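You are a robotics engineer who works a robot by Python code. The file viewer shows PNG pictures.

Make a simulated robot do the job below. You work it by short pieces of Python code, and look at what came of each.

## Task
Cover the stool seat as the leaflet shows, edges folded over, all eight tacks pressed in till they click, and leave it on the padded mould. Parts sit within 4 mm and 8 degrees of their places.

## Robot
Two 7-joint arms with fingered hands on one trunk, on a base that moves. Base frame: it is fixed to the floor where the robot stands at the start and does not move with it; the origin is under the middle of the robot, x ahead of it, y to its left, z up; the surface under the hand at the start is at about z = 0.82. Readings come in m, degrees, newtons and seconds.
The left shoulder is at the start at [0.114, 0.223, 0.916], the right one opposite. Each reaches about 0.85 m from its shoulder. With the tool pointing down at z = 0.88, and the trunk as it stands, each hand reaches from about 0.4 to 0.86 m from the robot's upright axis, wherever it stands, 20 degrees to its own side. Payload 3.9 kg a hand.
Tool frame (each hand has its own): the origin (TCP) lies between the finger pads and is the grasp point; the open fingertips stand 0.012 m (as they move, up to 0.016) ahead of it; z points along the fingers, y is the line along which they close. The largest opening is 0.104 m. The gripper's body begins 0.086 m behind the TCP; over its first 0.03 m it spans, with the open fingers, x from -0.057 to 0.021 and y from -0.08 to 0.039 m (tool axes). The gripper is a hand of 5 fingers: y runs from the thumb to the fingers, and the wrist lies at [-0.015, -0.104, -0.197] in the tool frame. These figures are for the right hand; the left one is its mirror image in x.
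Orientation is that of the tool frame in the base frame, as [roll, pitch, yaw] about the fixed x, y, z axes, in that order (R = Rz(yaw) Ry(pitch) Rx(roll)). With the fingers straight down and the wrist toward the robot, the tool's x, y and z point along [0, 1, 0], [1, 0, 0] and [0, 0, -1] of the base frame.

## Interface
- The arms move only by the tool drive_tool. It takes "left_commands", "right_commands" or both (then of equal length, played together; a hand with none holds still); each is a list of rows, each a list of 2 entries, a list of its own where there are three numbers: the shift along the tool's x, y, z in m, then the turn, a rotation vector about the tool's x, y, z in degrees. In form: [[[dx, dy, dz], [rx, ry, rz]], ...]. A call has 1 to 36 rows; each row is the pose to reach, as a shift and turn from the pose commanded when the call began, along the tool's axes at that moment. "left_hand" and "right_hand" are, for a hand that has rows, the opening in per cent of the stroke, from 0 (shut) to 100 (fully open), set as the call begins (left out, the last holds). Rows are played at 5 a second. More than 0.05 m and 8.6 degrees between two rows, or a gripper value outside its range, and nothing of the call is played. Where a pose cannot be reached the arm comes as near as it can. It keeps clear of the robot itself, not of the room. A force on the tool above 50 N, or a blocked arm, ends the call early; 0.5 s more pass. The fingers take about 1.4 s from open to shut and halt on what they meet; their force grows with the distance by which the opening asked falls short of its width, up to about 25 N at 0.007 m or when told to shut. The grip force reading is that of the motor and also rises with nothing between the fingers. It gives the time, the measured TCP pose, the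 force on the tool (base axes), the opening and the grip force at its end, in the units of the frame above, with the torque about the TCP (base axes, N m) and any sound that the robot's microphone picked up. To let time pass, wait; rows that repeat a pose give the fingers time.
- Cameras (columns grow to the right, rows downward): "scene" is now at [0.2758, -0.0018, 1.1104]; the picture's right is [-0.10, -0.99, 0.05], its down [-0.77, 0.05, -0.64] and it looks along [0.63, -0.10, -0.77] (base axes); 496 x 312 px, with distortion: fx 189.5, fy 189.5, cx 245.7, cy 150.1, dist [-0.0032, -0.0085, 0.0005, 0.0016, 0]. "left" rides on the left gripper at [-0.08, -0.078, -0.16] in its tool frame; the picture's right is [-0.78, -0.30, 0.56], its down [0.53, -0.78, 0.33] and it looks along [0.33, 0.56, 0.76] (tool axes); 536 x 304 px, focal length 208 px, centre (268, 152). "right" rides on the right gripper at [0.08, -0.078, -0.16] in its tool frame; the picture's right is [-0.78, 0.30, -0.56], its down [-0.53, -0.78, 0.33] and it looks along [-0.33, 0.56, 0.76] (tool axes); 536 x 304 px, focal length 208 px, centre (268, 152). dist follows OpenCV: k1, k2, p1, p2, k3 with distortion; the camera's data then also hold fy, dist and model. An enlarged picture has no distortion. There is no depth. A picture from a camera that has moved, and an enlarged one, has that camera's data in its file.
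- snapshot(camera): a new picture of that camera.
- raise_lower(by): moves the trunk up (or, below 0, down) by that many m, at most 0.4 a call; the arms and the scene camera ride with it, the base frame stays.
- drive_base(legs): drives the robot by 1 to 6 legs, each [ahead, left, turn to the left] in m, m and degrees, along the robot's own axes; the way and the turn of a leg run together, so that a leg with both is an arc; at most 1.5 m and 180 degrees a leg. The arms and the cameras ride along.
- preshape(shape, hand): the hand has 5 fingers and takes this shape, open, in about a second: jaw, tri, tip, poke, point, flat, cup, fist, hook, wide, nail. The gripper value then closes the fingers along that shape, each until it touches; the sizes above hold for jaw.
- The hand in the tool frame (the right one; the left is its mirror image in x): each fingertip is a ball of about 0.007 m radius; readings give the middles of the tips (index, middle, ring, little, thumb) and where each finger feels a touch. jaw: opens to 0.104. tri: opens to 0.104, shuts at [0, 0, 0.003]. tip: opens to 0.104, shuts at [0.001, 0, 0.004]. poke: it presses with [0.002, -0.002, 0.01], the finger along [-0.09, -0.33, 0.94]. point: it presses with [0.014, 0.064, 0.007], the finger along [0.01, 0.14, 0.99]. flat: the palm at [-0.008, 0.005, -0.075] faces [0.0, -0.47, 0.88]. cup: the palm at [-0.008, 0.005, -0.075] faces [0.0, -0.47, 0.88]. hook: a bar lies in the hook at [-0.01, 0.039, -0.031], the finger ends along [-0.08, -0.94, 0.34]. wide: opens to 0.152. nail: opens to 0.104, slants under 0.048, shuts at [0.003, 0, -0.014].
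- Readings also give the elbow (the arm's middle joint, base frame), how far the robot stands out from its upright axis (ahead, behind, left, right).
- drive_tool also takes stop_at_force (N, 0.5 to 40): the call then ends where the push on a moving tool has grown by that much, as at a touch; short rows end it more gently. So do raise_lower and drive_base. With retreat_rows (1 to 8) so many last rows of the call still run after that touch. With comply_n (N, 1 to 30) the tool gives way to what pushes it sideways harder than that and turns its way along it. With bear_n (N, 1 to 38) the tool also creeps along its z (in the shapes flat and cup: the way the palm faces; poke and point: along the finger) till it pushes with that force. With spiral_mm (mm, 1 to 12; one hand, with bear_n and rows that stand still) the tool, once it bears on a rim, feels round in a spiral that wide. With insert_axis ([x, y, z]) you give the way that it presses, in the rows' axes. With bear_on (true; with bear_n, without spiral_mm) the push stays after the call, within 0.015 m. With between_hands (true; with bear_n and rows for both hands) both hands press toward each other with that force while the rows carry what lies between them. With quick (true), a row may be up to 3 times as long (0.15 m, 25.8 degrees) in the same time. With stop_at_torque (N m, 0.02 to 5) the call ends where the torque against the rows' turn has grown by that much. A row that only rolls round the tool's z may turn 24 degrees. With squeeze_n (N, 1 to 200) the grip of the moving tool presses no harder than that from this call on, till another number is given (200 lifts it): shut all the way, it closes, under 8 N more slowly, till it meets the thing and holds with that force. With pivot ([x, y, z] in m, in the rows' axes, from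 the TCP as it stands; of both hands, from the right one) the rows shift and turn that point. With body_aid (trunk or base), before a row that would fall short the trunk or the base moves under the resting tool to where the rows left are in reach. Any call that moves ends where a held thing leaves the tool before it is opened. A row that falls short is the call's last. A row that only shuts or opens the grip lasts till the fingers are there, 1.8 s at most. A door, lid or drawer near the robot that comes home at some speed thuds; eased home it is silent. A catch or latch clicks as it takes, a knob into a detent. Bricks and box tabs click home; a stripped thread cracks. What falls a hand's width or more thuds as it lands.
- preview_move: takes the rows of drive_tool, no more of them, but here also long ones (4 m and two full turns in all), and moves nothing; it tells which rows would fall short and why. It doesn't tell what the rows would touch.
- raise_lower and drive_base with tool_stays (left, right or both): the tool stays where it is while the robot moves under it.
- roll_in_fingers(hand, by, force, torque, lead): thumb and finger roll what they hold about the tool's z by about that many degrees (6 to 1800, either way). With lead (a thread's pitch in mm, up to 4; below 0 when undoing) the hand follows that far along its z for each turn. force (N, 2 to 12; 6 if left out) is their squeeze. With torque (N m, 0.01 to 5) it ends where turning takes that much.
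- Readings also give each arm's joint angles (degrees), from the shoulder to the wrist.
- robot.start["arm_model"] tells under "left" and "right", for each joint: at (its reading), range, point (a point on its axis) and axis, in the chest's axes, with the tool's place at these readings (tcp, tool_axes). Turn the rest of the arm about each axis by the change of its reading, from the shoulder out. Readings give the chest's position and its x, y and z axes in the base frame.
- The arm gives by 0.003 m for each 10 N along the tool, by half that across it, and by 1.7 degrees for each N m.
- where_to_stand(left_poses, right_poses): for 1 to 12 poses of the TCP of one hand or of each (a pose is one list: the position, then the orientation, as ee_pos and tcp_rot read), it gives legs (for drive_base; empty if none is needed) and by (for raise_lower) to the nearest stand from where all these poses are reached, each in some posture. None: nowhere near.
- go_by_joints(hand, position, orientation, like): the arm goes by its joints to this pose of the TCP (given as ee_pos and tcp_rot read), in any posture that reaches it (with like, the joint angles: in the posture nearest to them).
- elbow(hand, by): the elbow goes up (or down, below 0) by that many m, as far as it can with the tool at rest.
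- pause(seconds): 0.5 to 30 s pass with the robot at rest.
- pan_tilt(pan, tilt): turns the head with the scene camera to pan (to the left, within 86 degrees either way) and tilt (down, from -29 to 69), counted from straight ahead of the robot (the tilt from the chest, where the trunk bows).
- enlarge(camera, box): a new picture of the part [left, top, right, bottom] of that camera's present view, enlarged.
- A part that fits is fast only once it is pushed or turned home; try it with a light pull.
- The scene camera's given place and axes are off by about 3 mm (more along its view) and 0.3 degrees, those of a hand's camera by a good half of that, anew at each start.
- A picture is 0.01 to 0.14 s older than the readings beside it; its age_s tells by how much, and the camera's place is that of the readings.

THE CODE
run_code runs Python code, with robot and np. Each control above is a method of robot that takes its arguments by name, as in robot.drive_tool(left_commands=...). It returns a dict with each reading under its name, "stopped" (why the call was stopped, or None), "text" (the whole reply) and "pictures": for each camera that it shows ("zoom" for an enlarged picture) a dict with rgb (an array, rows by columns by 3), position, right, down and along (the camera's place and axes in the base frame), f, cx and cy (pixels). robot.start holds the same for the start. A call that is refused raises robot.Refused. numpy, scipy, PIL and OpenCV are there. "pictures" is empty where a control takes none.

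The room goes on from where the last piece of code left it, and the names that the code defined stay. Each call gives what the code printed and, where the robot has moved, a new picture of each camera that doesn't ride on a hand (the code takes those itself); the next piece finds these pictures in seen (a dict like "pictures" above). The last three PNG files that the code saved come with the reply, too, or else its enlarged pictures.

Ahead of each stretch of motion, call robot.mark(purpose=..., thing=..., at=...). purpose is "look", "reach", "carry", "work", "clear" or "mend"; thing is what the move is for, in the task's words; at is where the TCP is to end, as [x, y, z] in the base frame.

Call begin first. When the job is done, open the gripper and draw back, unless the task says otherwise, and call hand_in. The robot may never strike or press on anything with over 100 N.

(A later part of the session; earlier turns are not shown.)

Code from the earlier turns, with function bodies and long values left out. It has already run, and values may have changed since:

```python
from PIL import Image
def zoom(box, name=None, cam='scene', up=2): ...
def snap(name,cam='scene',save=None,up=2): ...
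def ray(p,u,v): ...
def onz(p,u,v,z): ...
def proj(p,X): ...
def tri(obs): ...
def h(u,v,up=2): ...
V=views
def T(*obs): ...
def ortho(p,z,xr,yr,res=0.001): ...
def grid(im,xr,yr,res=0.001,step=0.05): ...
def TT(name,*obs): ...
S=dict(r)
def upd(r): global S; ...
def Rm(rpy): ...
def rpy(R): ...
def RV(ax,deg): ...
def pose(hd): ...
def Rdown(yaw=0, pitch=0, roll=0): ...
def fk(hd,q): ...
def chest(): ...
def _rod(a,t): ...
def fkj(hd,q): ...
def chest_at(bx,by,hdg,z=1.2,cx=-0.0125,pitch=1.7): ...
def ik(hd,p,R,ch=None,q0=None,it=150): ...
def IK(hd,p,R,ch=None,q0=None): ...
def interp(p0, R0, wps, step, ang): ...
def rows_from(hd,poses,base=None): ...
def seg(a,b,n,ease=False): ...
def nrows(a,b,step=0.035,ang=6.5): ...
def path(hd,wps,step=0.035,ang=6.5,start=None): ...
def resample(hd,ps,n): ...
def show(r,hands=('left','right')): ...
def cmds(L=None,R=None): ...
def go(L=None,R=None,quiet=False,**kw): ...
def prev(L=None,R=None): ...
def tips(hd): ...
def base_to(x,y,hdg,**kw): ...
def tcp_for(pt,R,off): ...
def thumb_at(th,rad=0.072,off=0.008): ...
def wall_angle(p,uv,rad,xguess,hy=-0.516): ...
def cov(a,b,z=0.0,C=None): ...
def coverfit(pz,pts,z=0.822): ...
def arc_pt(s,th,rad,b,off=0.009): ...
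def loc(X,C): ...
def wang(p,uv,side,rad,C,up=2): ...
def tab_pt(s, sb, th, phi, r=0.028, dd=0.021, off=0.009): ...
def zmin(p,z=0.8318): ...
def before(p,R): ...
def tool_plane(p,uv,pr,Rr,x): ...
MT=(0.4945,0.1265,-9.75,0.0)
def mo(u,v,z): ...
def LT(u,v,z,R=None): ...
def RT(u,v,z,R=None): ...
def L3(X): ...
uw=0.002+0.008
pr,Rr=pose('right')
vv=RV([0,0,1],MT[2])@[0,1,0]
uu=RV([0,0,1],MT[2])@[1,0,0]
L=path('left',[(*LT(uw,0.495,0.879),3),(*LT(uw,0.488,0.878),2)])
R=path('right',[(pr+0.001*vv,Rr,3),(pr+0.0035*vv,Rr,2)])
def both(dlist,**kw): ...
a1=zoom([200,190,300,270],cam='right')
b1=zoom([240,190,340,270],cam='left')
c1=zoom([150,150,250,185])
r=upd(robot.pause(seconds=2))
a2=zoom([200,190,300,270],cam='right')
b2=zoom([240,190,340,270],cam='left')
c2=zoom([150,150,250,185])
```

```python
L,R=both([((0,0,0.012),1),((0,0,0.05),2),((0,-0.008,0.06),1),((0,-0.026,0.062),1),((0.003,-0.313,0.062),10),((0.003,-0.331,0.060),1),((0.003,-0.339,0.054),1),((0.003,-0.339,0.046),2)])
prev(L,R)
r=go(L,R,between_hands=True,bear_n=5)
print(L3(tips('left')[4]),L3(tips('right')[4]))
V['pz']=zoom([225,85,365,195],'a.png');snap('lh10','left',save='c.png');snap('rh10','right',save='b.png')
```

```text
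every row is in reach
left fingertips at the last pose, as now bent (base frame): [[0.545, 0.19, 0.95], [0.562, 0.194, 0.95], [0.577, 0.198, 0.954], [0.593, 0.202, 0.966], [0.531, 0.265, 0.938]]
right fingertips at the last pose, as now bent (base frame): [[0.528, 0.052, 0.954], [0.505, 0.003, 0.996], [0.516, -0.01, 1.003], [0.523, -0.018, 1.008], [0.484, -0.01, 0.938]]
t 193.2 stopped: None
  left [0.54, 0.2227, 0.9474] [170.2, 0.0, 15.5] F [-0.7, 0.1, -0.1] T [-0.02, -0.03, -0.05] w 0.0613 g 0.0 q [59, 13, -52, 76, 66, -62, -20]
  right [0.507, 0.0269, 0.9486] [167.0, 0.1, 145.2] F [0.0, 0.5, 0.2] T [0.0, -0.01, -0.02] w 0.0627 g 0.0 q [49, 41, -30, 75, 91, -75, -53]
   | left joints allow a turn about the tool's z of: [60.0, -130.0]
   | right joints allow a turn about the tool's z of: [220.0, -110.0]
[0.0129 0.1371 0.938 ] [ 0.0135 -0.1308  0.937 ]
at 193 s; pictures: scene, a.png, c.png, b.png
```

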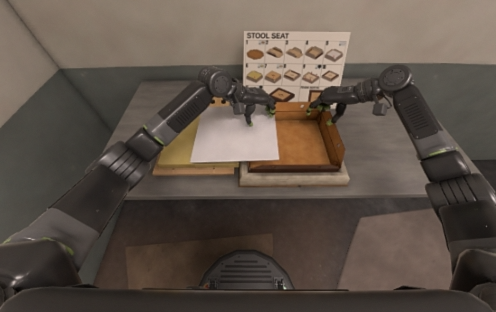

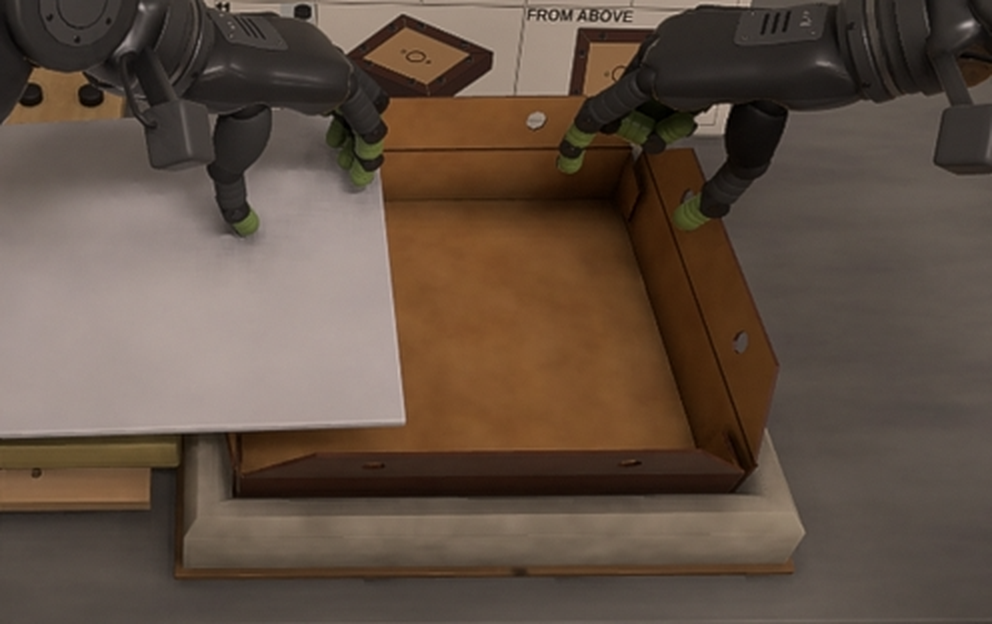

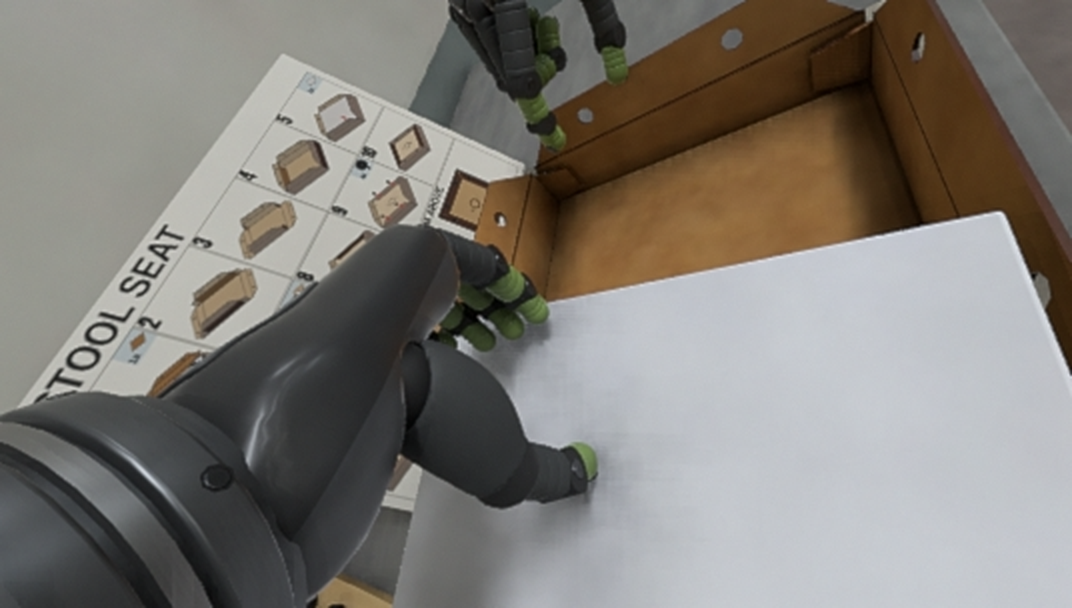

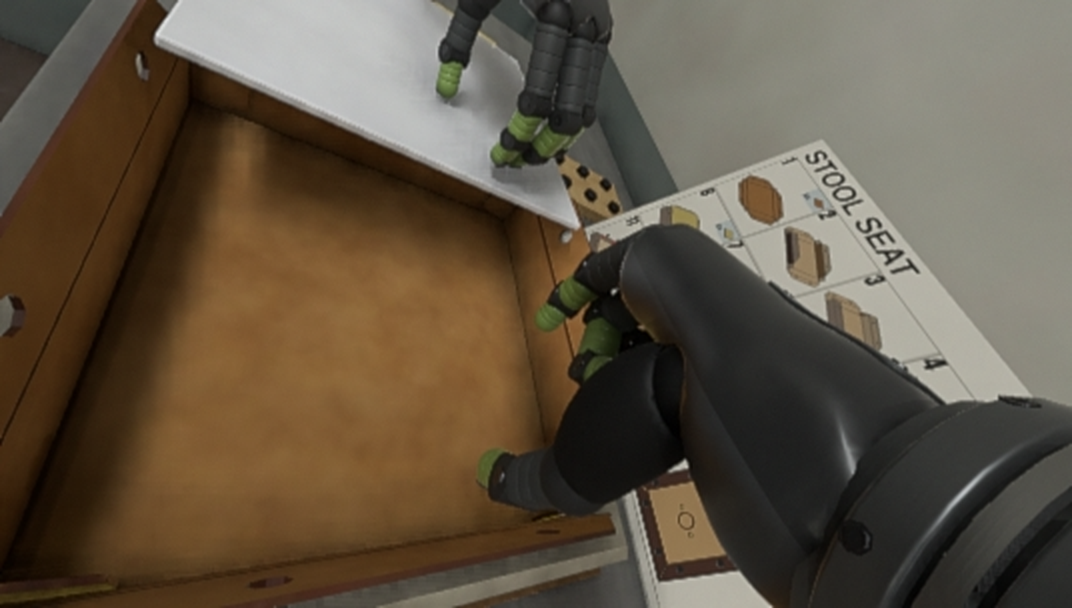

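```python
V['pw']=zoom([150,85,290,185],'a.png')
print(L3(T(('pz',404,421,2),('lh10',1002,211,2),('rh10',156,36,2))[0]),T(('pz',404,421,2),('lh10',1002,211,2),('rh10',156,36,2))[1])
print(L3(T(('pz',375,103,2),('rh10',577,222,2))[0]))
print(L3(tips('left')))if False else print([L3(x) for x in tips('left')])
```

```text
[-0.1301  0.0548  0.9351] [0.0011, 0.0006, 0.0014]
[0.118  0.0483 0.9419]
[array([0.0391, 0.0656, 0.9499]), array([0.0547, 0.0727, 0.9506]), array([0.0692, 0.0792, 0.9544]), array([0.0841, 0.0864, 0.9663]), array([0.0129, 0.1371, 0.938 ])]
at 193 s; pictures: a.png
```

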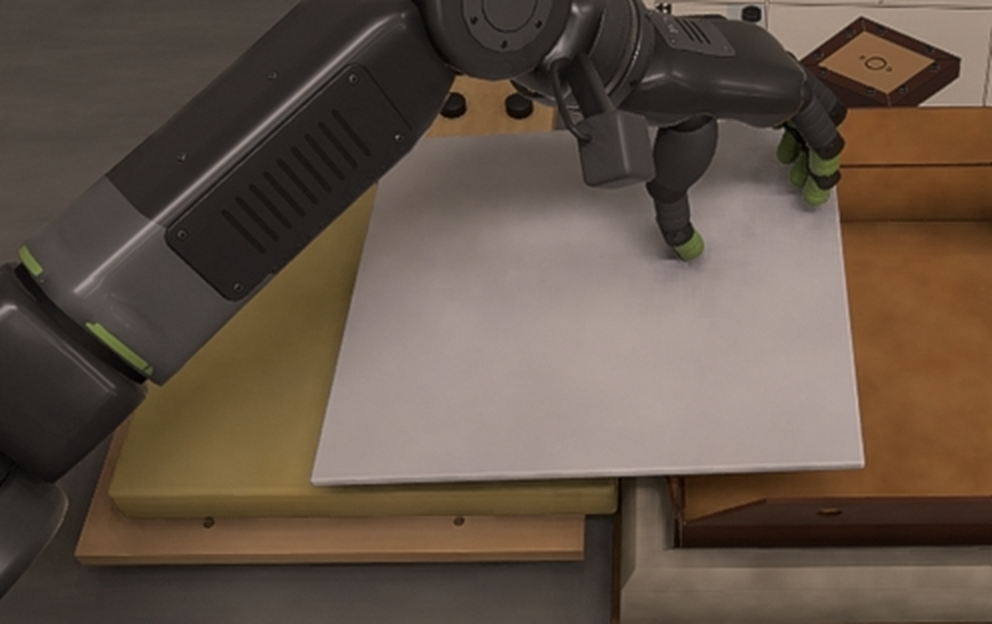

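```python
for z in (0.875,0.88,0.885,0.89,0.90):
    X=L3(onz(V['pw'],*h(313,480),z));print(z,X,np.linalg.norm(X-np.array([-0.1301,0.0548,0.9351])),L3(onz(V['pw'],*h(380,175),z)))
for z in (0.93,0.935,0.94):
    print(z,L3(onz(V['pw'],*h(863,462),z)),L3(onz(V['pw'],*h(838,190),z)))
print('foam',[L3(onz(V['pw'],*h(*uv),0.872)) for uv in ((110,490),(617,484))])
zoom([60,0,300,130],'b.png',cam='right');zoom([205,140,288,192],'c.png')
```

```text
0.875 [-0.0955  0.3427  0.875 ] 0.2961616395885456 [0.149  0.3398 0.875 ]
0.88 [-0.0988  0.3409  0.88  ] 0.2930567920065186 [0.1434 0.3381 0.88  ]
0.885 [-0.1021  0.3391  0.885 ] 0.29005422145316023 [0.1378 0.3363 0.885 ]
0.89 [-0.1055  0.3373  0.89  ] 0.28715713623157035 [0.1322 0.3345 0.89  ]
0.9 [-0.1121  0.3337  0.9   ] 0.281692322034812 [0.121 0.331 0.9  ]
0.93 [-0.1247  0.0535  0.93  ] [0.0695 0.0469 0.93  ]
0.935 [-0.1281  0.0545  0.935 ] [0.0641 0.048  0.935 ]
0.94 [-0.1315  0.0555  0.94  ] [0.0586 0.0491 0.94  ]
foam [array([-0.0987,  0.454 ,  0.872 ]), array([-0.0981,  0.1771,  0.872 ])]
at 193 s; pictures: b.png, c.png
```

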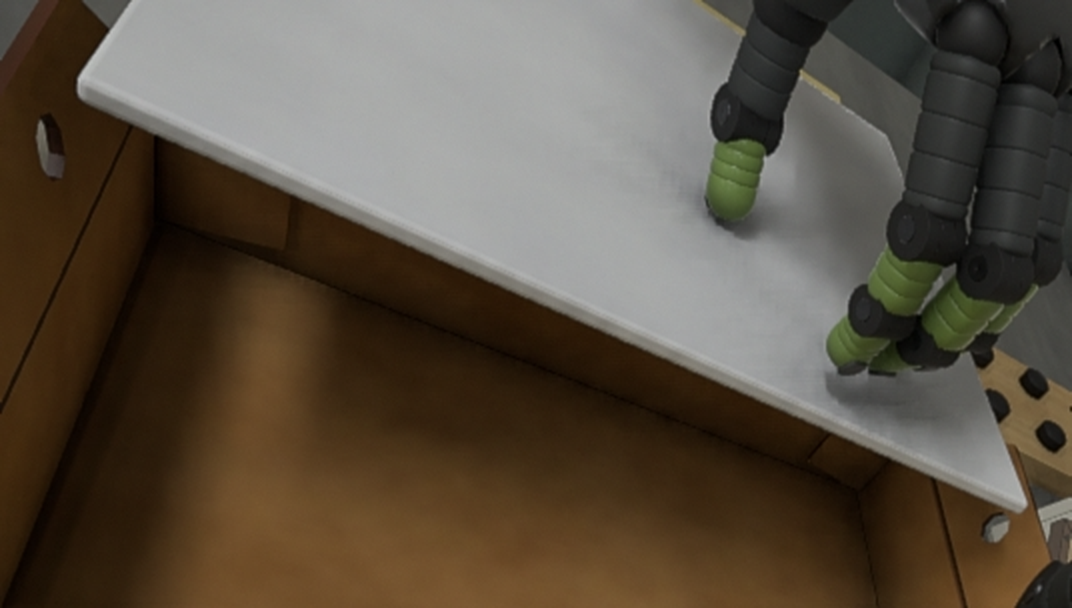

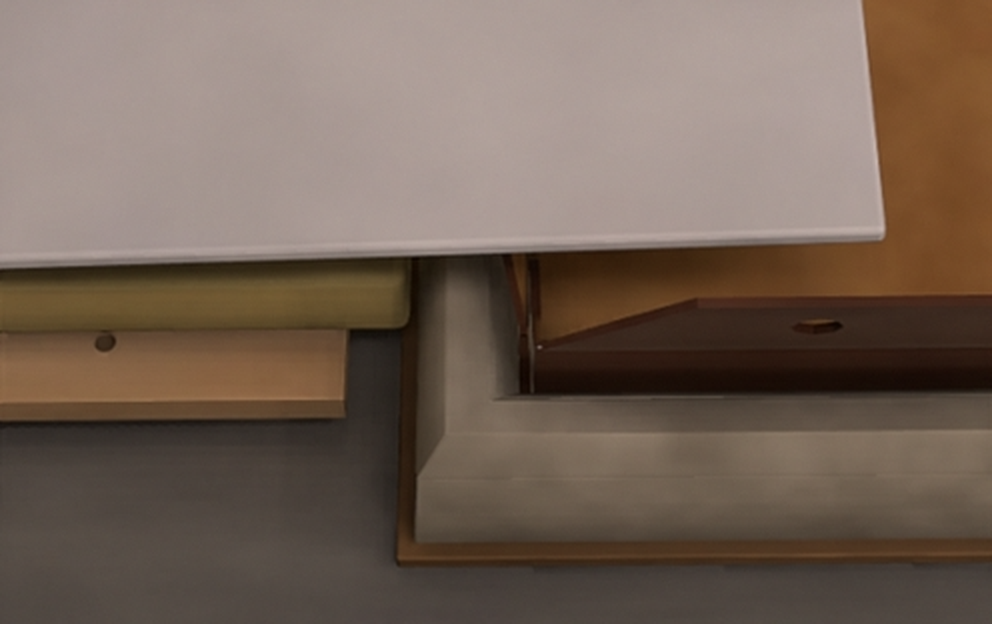

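```python
robot.mark(purpose="mend", thing="wadding, slipped onto the flap", at=mo(0.02,0.30,0.935).round(3).tolist())
RLc=Rdown(MT[2]-65,17);RRc=Rdown(MT[2]+65,16)
pl,Rl=pose('left');pr,Rr=pose('right')
L=path('left',[(pl+[0,0,0.012],Rl,2),(pl+[0,0,0.03],Rl,2),(*LT(0.005,0.33,0.965),6),(*LT(0.005,0.35,0.94),3),(*LT(0.005,0.35,0.94),1)])
R=path('right',[(pr+[0,0,0.02],Rr,4),(*RT(0.005,-0.06,0.972),4),(*RT(0.005,0.036,0.972),4),(*RT(0.005,0.038,0.955),2)])
prev(L,R)
r=go(L,R)
V['pw']=zoom([150,85,290,185],'a.png');snap('lh10','left',save='c.png');snap('rh10','right',save='b.png')
```

```text
every row is in reach
left fingertips at the last pose, as now bent (base frame): [[0.573, 0.397, 0.961], [0.59, 0.401, 0.961], [0.605, 0.406, 0.965], [0.62, 0.412, 0.977], [0.56, 0.47, 0.939]]
right fingertips at the last pose, as now bent (base frame): [[0.548, 0.224, 0.976], [0.524, 0.174, 1.015], [0.535, 0.16, 1.022], [0.542, 0.152, 1.027], [0.505, 0.162, 0.956]]
t 196.4 stopped: None
  left [0.5684, 0.4353, 0.9542] [162.5, -0.1, 14.8] F [-0.2, -0.7, -0.4] T [-0.01, -0.01, 0.03] w 0.0613 g 0.0 q [47, 38, -34, 84, 89, -66, -44]
  right [0.5268, 0.1919, 0.9693] [163.8, 0.1, 145.2] F [0.2, 0.6, -0.2] T [0.01, 0.0, 0.01] w 0.0627 g 0.1 q [50, 29, -37, 87, 77, -67, -32]
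   | left joints allow a turn about the tool's z of: [130.0, -200.0]
   | right joints allow a turn about the tool's z of: [190.0, -140.0]
at 196 s; pictures: scene, a.png, c.png, b.png
```

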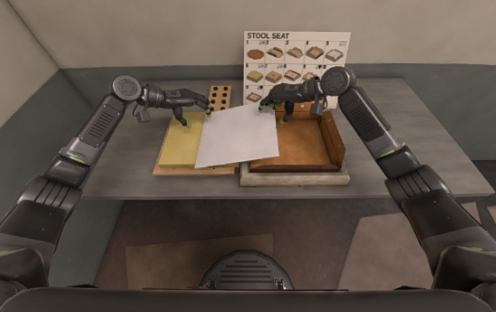

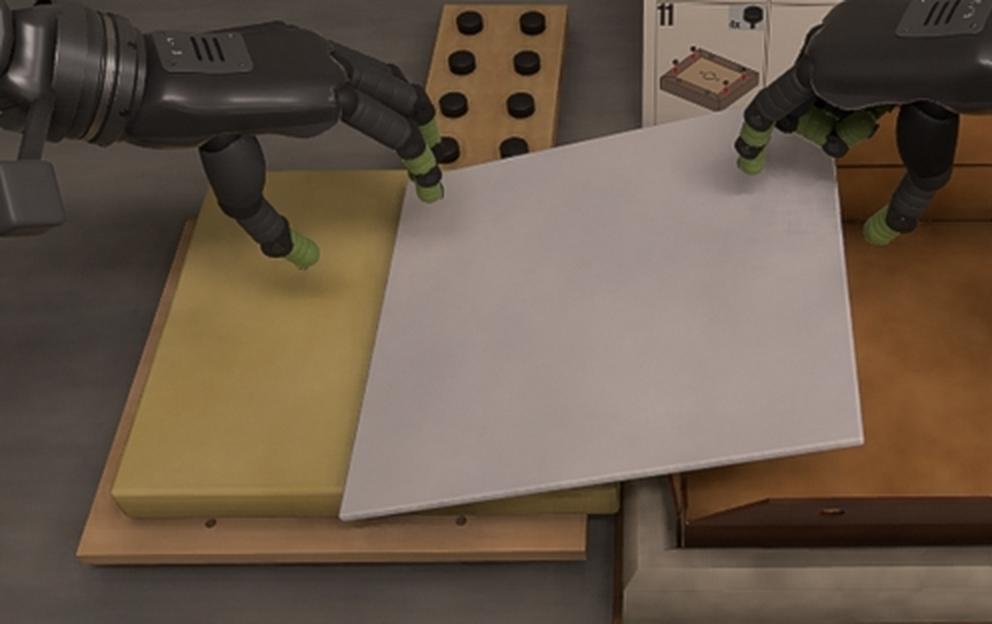

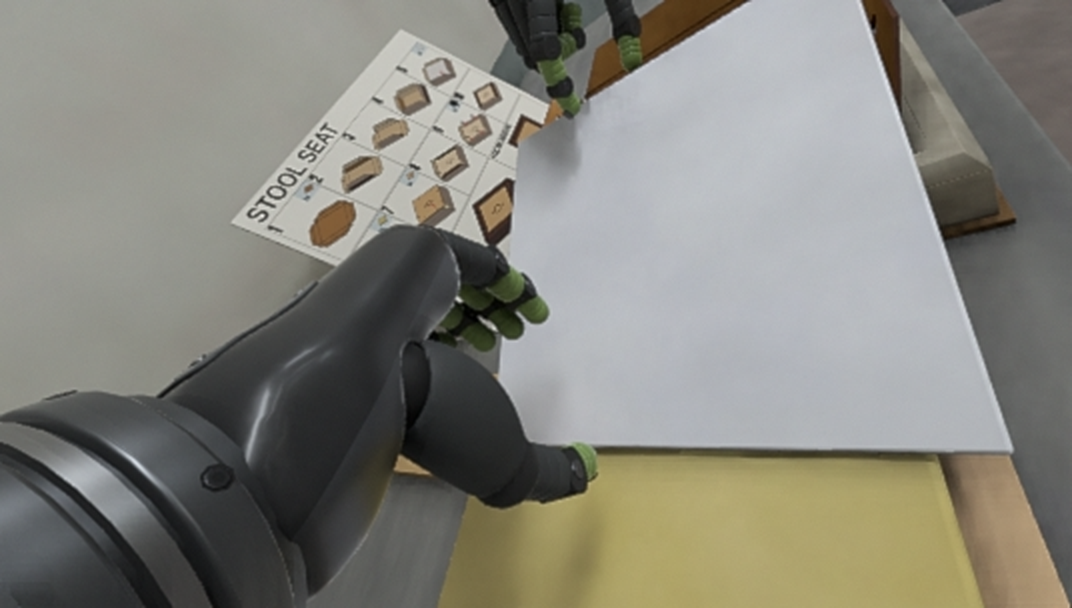

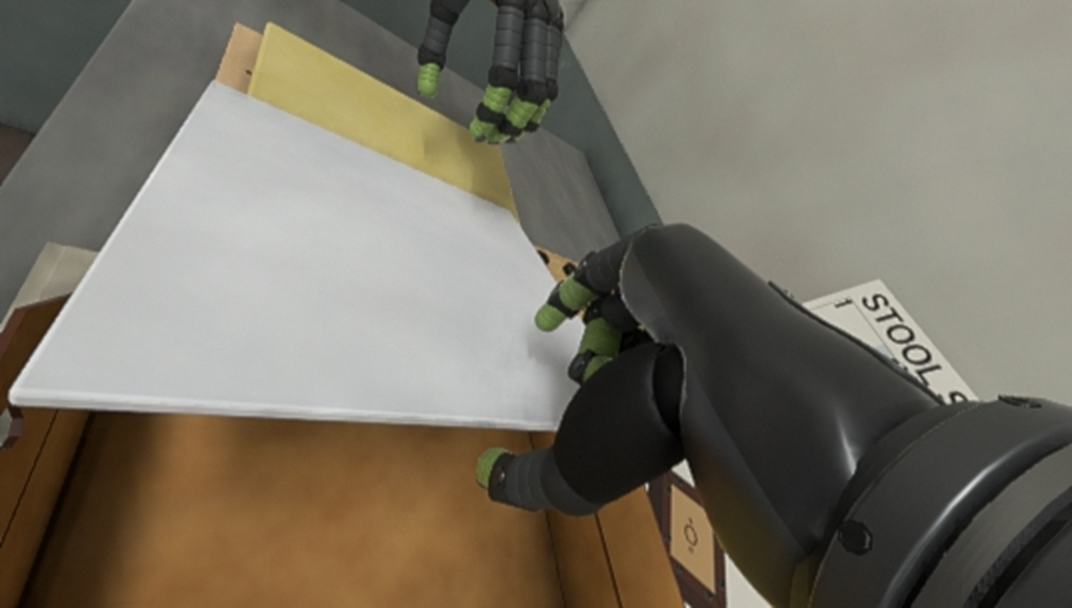

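```python
import inspect
snap('s0','scene','a.png',2)
snap('lh','left','b.png',2)
snap('rh','right','c.png',2)
for hd in ('left','right'):
    print(hd,[np.round(L3(t),4) for t in tips(hd)])
```

```text
left [array([0.0304, 0.2804, 0.9617]), array([0.0459, 0.2874, 0.9625]), array([0.0603, 0.2942, 0.9664]), array([0.0747, 0.3027, 0.9781]), array([0.006 , 0.3502, 0.9398])]
right [array([0.0368, 0.104 , 0.976 ]), array([0.0216, 0.0508, 1.0133]), array([0.0329, 0.0389, 1.0217]), array([0.0424, 0.0329, 1.027 ]), array([0.0054, 0.0358, 0.9556])]
at 196 s; pictures: a.png, b.png, c.png
```

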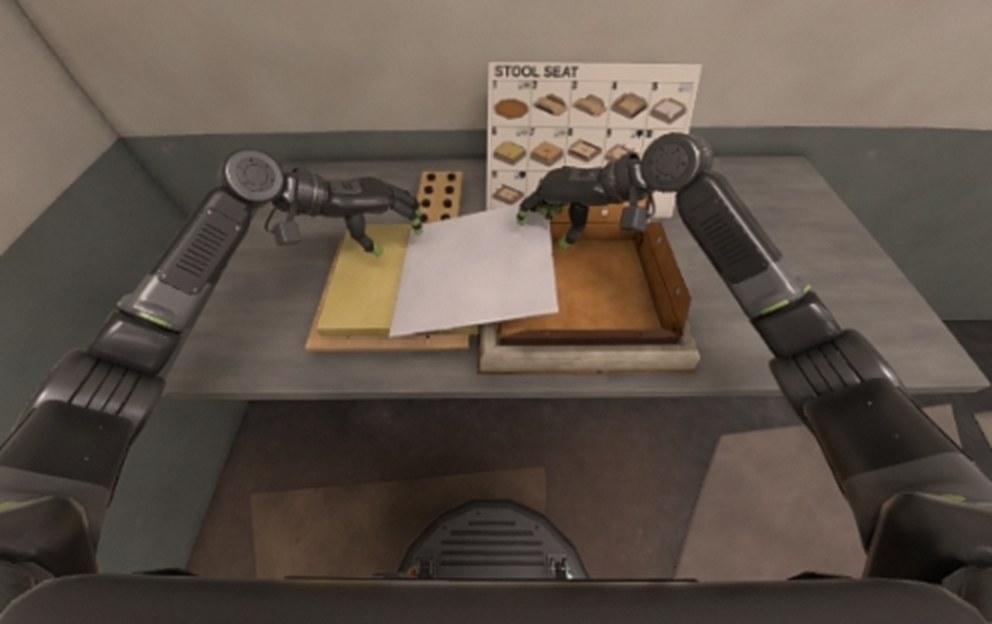

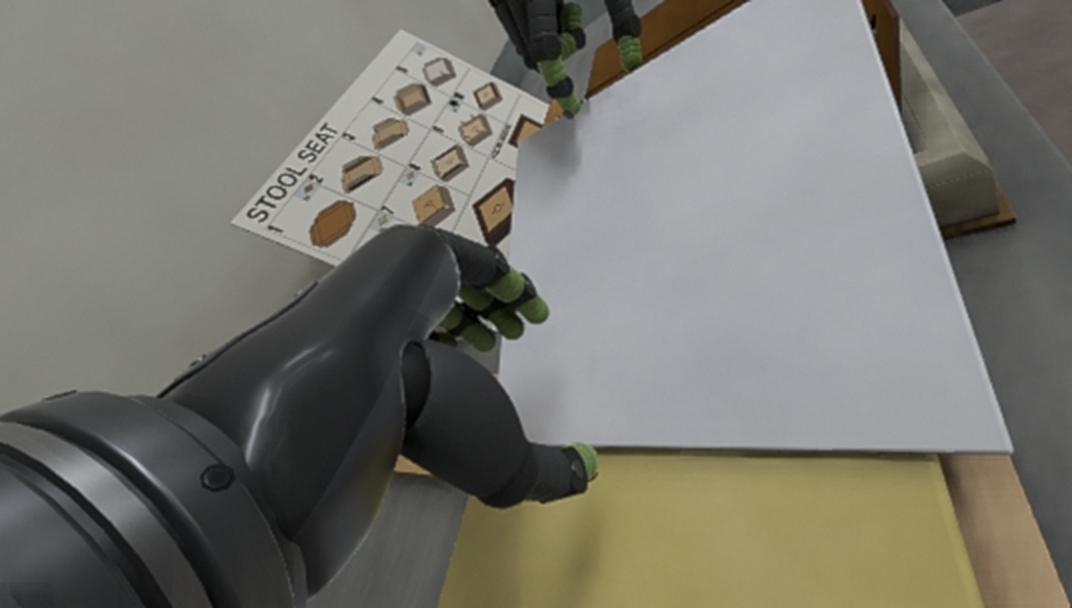

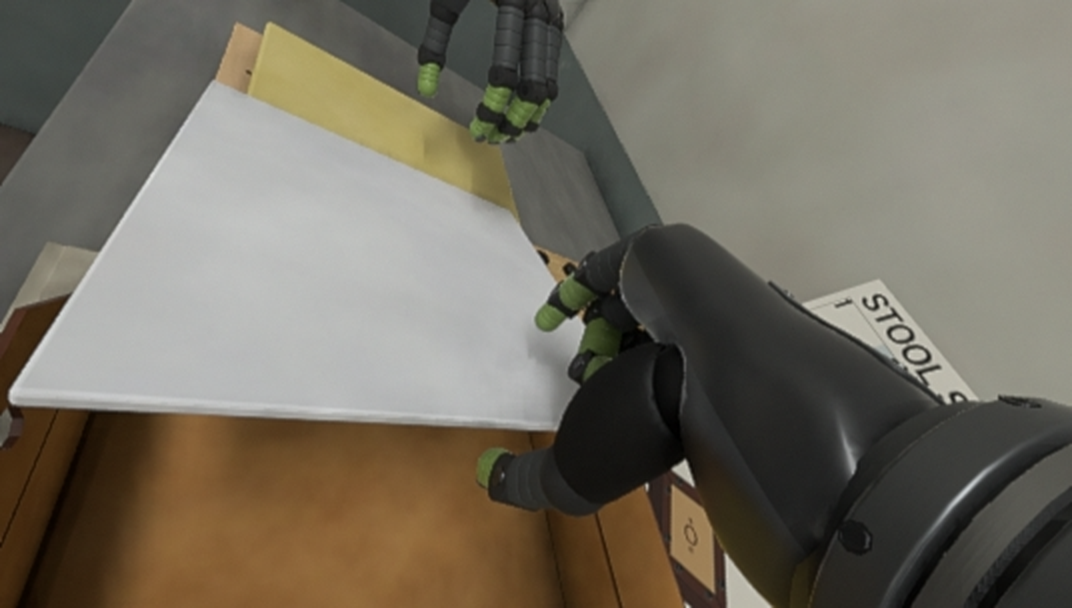

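```python
robot.mark(purpose='mend',thing='wadding',at=[float(x) for x in RT(0.005,0.036,0.917)[0]])
L=path('left',[LT(0.005,0.348,0.9185)+(10,)])
R=path('right',[RT(0.005,0.036,0.935)+(4,),RT(0.005,0.036,0.9175)+(6,)])
r=go(L,R,stop_at_force=4)
for hd in ('left','right'):
    print(hd,[np.round(L3(t),4) for t in tips(hd)], S.get(hd+'_touch'))
snap('lh11','left','b.png',2)
snap('rh11','right','c.png',2)
V['pw2']=zoom([130,70,370,220],'a.png')
```

```text
t 199.0 stopped: None
  left [0.5701, 0.4327, 0.9307] [163.3, 0.0, 15.3] F [-0.1, 0.0, -0.9] T [0.02, -0.01, 0.02] w 0.0613 g 0.0 q [45, 37, -35, 83, 88, -64, -46]
  right [0.5257, 0.1926, 0.9318] [164.4, 0.0, 145.1] F [0.7, 0.1, -0.1] T [0.0, 0.03, -0.01] w 0.0627 g 0.0 q [47, 29, -38, 85, 77, -64, -36]
   | left joints allow a turn about the tool's z of: [130.0, -130.0]
   | right joints allow a turn about the tool's z of: [130.0, -130.0]
left [array([0.0329, 0.2781, 0.9377]), array([0.0484, 0.2853, 0.9385]), array([0.0627, 0.2921, 0.9423]), array([0.0771, 0.3006, 0.954 ]), array([0.0077, 0.3479, 0.9168])] [None, None, None, None, [-0.0026, -0.034, 0.0044]]
right [array([0.0357, 0.1045, 0.9381]), array([0.0206, 0.0517, 0.976 ]), array([0.032 , 0.0399, 0.9844]), array([0.0415, 0.0339, 0.9896]), array([0.004 , 0.0362, 0.9185])] [None, None, None, None, [0.0046, -0.0443, 0.011]]
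at 199 s; pictures: scene, b.png, c.png, a.png
```

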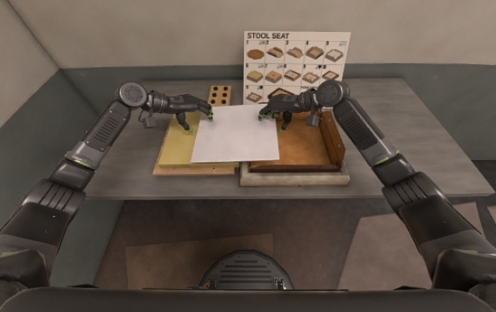

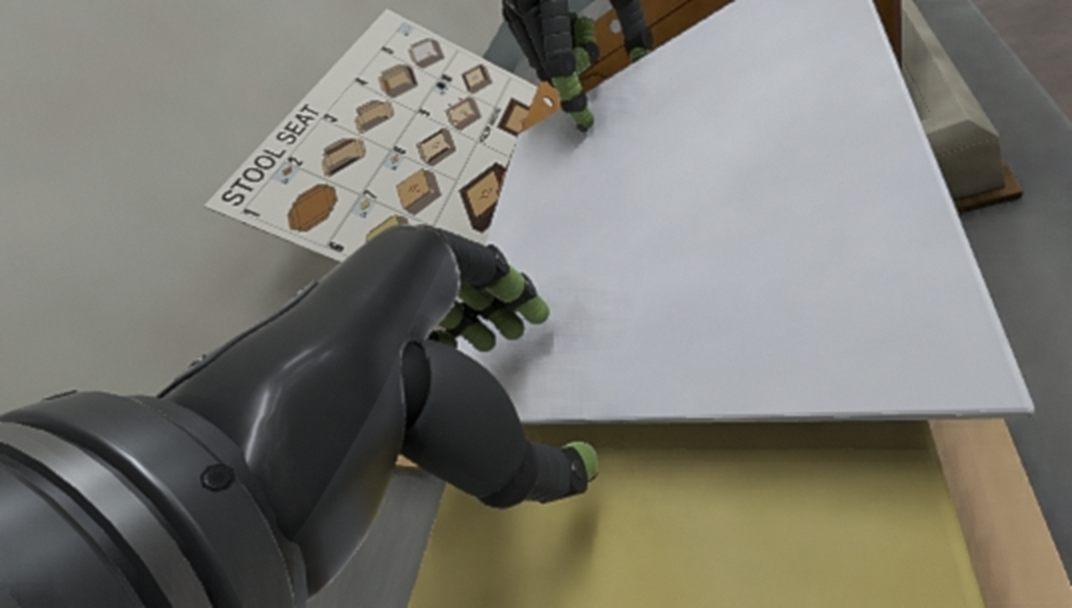

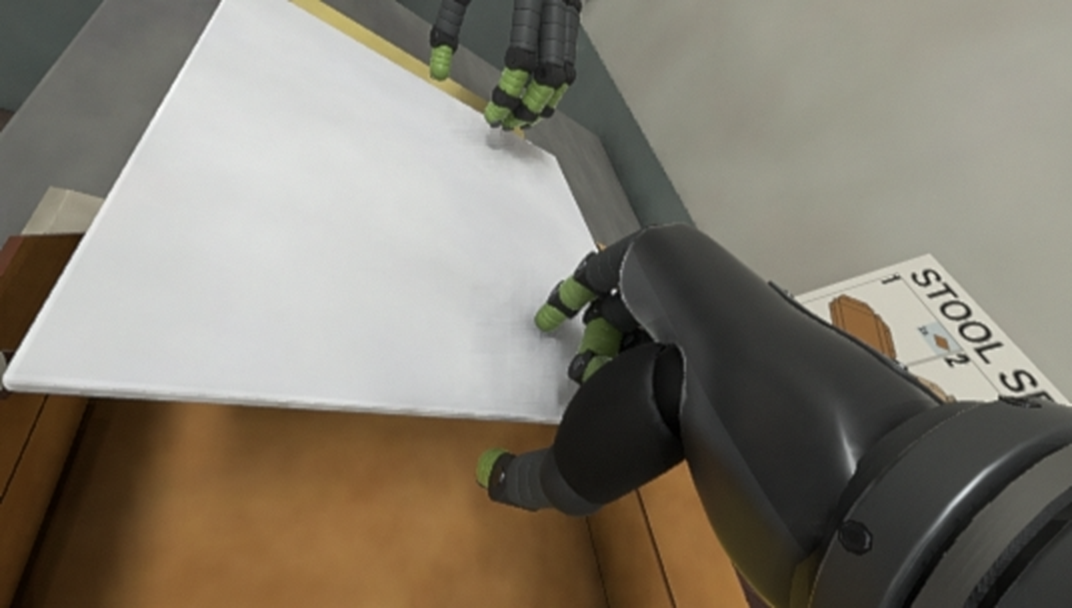

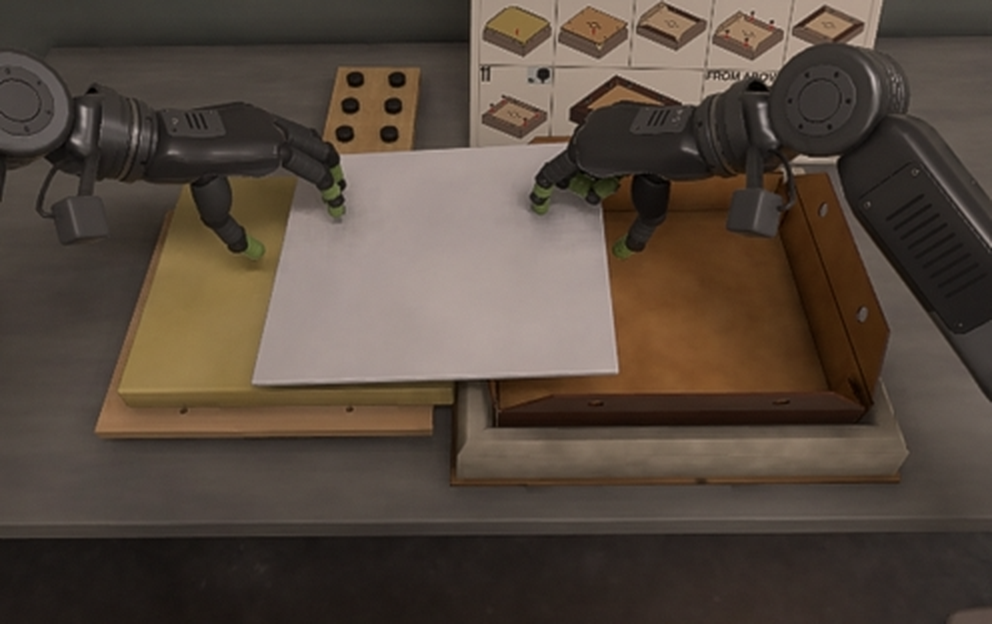

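```python
a=T(('pw2',253,381,2),('lh11',1033,409,2));print(a, L3(a[0]) if isinstance(a,tuple) else L3(a))
a=T(('pw2',618,371,2),('rh11',3,382,2));print(a, L3(a[0]) if isinstance(a,tuple) else L3(a))
for z in (0.915,0.92,0.925,0.93):
    print(z,'sc NL',np.round(L3(onz(V['pw2'],*h(253,381),z)),4),'NR',np.round(L3(onz(V['pw2'],*h(618,371),z)),4),
      'lh NL',np.round(L3(onz(V['lh11'],*h(1033,409),z)),4),'lh Ledge',np.round(L3(onz(V['lh11'],*h(580,415),z)),4),
      'rh NR',np.round(L3(onz(V['rh11'],*h(3,382),z)),4),'rh Redge',np.round(L3(onz(V['rh11'],*h(500,413),z)),4),'rh FL',np.round(L3(onz(V['rh11'],*h(556,156),z)),4))
```

```text
(array([0.429 , 0.4712, 0.9166]), [0.0009, 0.0009]) [-0.1229  0.3287  0.9166]
(array([0.3744, 0.2023, 0.9377]), [0.0009, 0.0009]) [-0.1312  0.0544  0.9377]
0.915 sc NL [-0.1211  0.3287  0.915 ] NR [-0.1151  0.0504  0.915 ] lh NL [-0.1237  0.3287  0.915 ] lh Ledge [0.0132 0.3236 0.915 ] rh NR [-0.1367  0.0635  0.915 ] rh Redge [0.0128 0.0624 0.915 ] rh FL [0.1336 0.3327 0.915 ]
0.92 sc NL [-0.1244  0.3269  0.92  ] NR [-0.1185  0.0515  0.92  ] lh NL [-0.1229  0.3307  0.92  ] lh Ledge [0.0093 0.3258 0.92  ] rh NR [-0.1356  0.0613  0.92  ] rh Redge [0.0089 0.0603 0.92  ] rh FL [0.1258 0.3215 0.92  ]
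0.925 sc NL [-0.1278  0.3251  0.925 ] NR [-0.1219  0.0525  0.925 ] lh NL [-0.1222  0.3328  0.925 ] lh Ledge [0.0055 0.328  0.925 ] rh NR [-0.1345  0.0591  0.925 ] rh Redge [0.0051 0.0582 0.925 ] rh FL [0.1179 0.3104 0.925 ]
0.93 sc NL [-0.1311  0.3233  0.93  ] NR [-0.1253  0.0535  0.93  ] lh NL [-0.1214  0.3348  0.93  ] lh Ledge [0.0016 0.3303 0.93  ] rh NR [-0.1334  0.0569  0.93  ] rh Redge [0.0012 0.056  0.93  ] rh FL [0.11   0.2993 0.93  ]
at 199 s; pictures: none, as the robot has not moved
```

```python
robot.mark(purpose='mend',thing='wadding',at=[float(x) for x in RT(0.004,0.048,0.914)[0]])
L=path('left',[LT(0.005,0.347,0.9145)+(2,),LT(0.004,0.341,0.9145)+(2,)])
R=path('right',[RT(0.004,0.039,0.9135)+(2,),RT(0.004,0.045,0.9135)+(2,)])
r=go(L,R)
for hd in ('left','right'):
    print(hd,np.round(L3(tips(hd)[0]),4),np.round(L3(tips(hd)[4]),4), r.get(hd+'_touch'))
snap('lh12','left','b.png',2)
snap('rh12','right','c.png',2)
V['pw3']=zoom([130,70,370,220],'a.png')
```

```text
t 200.4 stopped: None
  left [0.5649, 0.4268, 0.9293] [162.9, 0.0, 15.2] F [-0.4, -0.1, 1.0] T [-0.01, 0.01, 0.0] w 0.0613 g 0.1 q [44, 37, -35, 84, 88, -63, -45]
  right [0.5273, 0.1993, 0.9262] [163.8, -0.3, 145.7] F [-0.4, -0.6, 0.8] T [-0.03, 0.02, 0.01] w 0.0627 g 0.2 q [47, 28, -38, 85, 77, -64, -36]
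   | left joints allow a turn about the tool's z of: [130.0, -130.0]
   | right joints allow a turn about the tool's z of: [130.0, -130.0]
left [0.0286 0.2714 0.9366] [0.0037 0.3412 0.9152] None
right [0.0358 0.1115 0.9329] [0.0048 0.043  0.9125] None
at 201 s; pictures: scene, b.png, c.png, a.png
```

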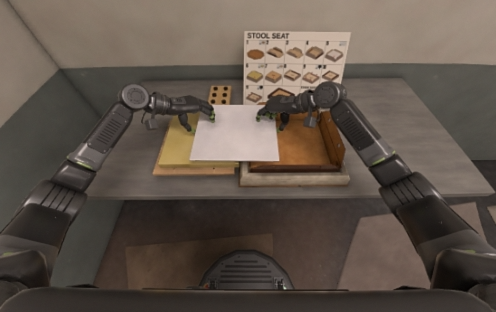

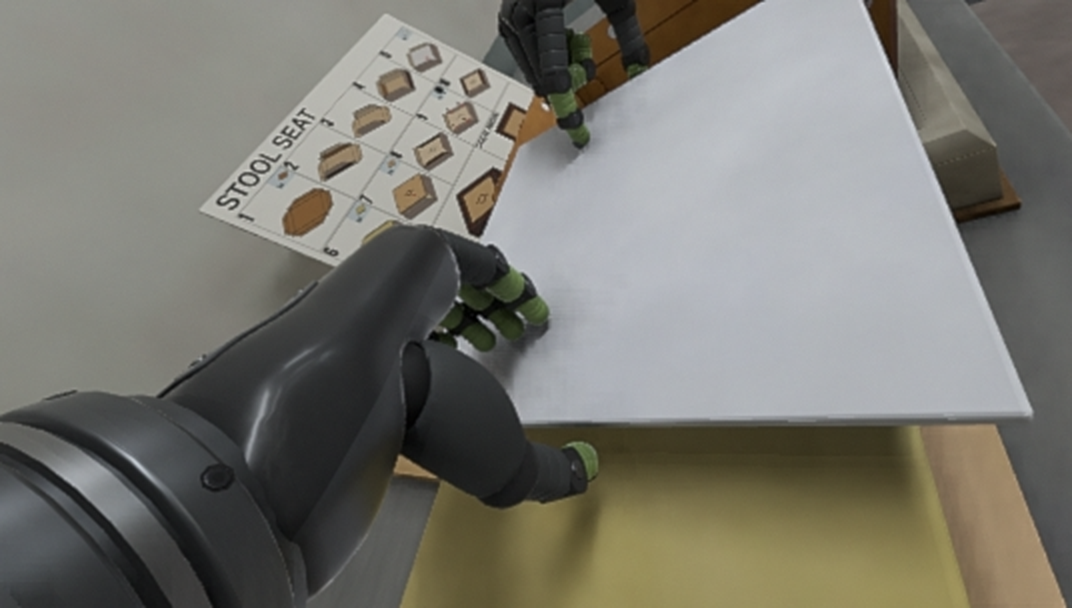

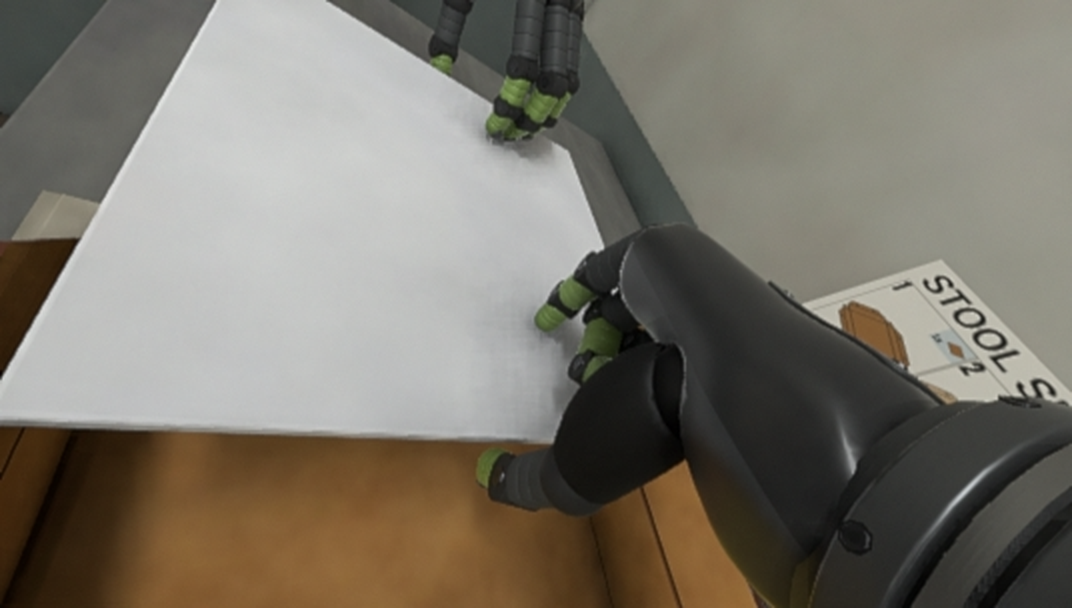

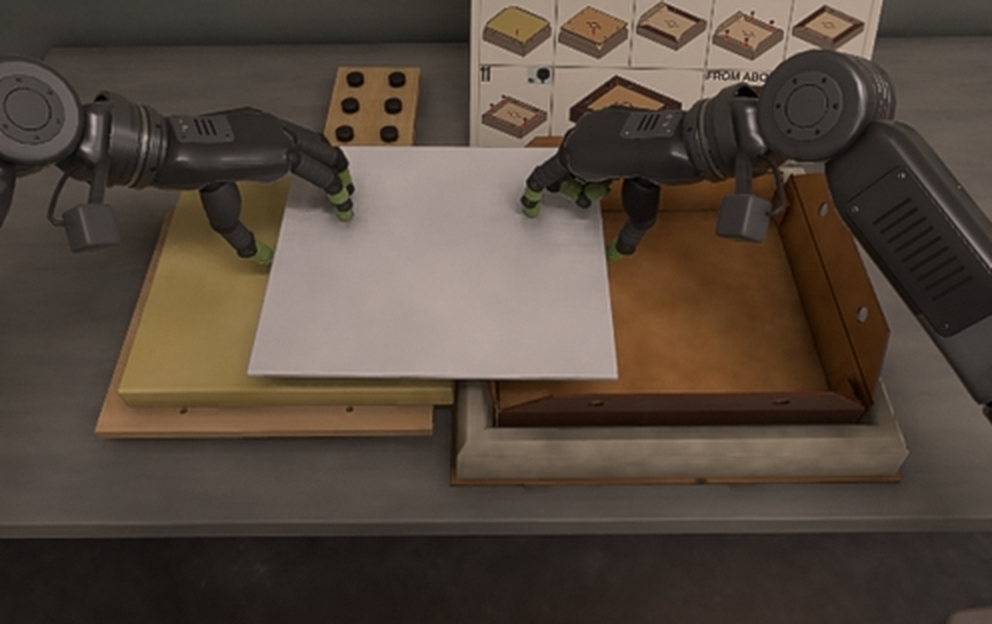

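```python
Z=[[[0,0,0],[0,0,0]]]*7
r=upd(robot.drive_tool(left_commands=Z,right_commands=Z,between_hands=True,bear_n=6));show(r)
for hd in ('left','right'):
    print(hd,np.round(L3(tips(hd)[0]),4),np.round(L3(tips(hd)[4]),4), r.get(hd+'_touch'))
snap('lh13','left','b.png',2)
snap('rh13','right','c.png',2)
V['pw4']=zoom([130,70,370,220],'a.png')
```

```text
t 202.5 stopped: None
  left [0.564, 0.4186, 0.9285] [163.1, -0.1, 15.3] F [-0.3, 6.9, -2.5] T [0.0, -0.02, -0.08] w 0.0667 g 0.0 q [45, 36, -36, 84, 86, -63, -44]
  right [0.5291, 0.2092, 0.9311] [163.0, -0.2, 145.6] F [-0.8, -6.4, 3.8] T [0.44, -0.25, -0.02] w 0.0497 g 6.2 q [47, 27, -38, 85, 76, -63, -36]
   | left_mean force: [0.43, 2.49, -0.36]
   | left_touch: [-, -, -, -, [-0.0009, -0.0422, -0.0018]]
   | right_mean force: [-0.54, -2.34, 1.21]
   | right_touch: [[0.0035, 0.0302, 0.0122], -, -, -, [0.0002, -0.0318, -0.0031]]
   | left joints allow a turn about the tool's z of: [130.0, -130.0]
   | right joints allow a turn about the tool's z of: [130.0, -130.0]
left [0.0292 0.2632 0.9357] [0.0024 0.3395 0.9137] [None, None, None, None, [-0.0009, -0.0422, -0.0018]]
right [0.0316 0.1133 0.9359] [0.0076 0.0568 0.9177] [[0.0035, 0.0302, 0.0122], None, None, None, [0.0002, -0.0318, -0.0031]]
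at 202 s; pictures: scene, b.png, c.png, a.png
```

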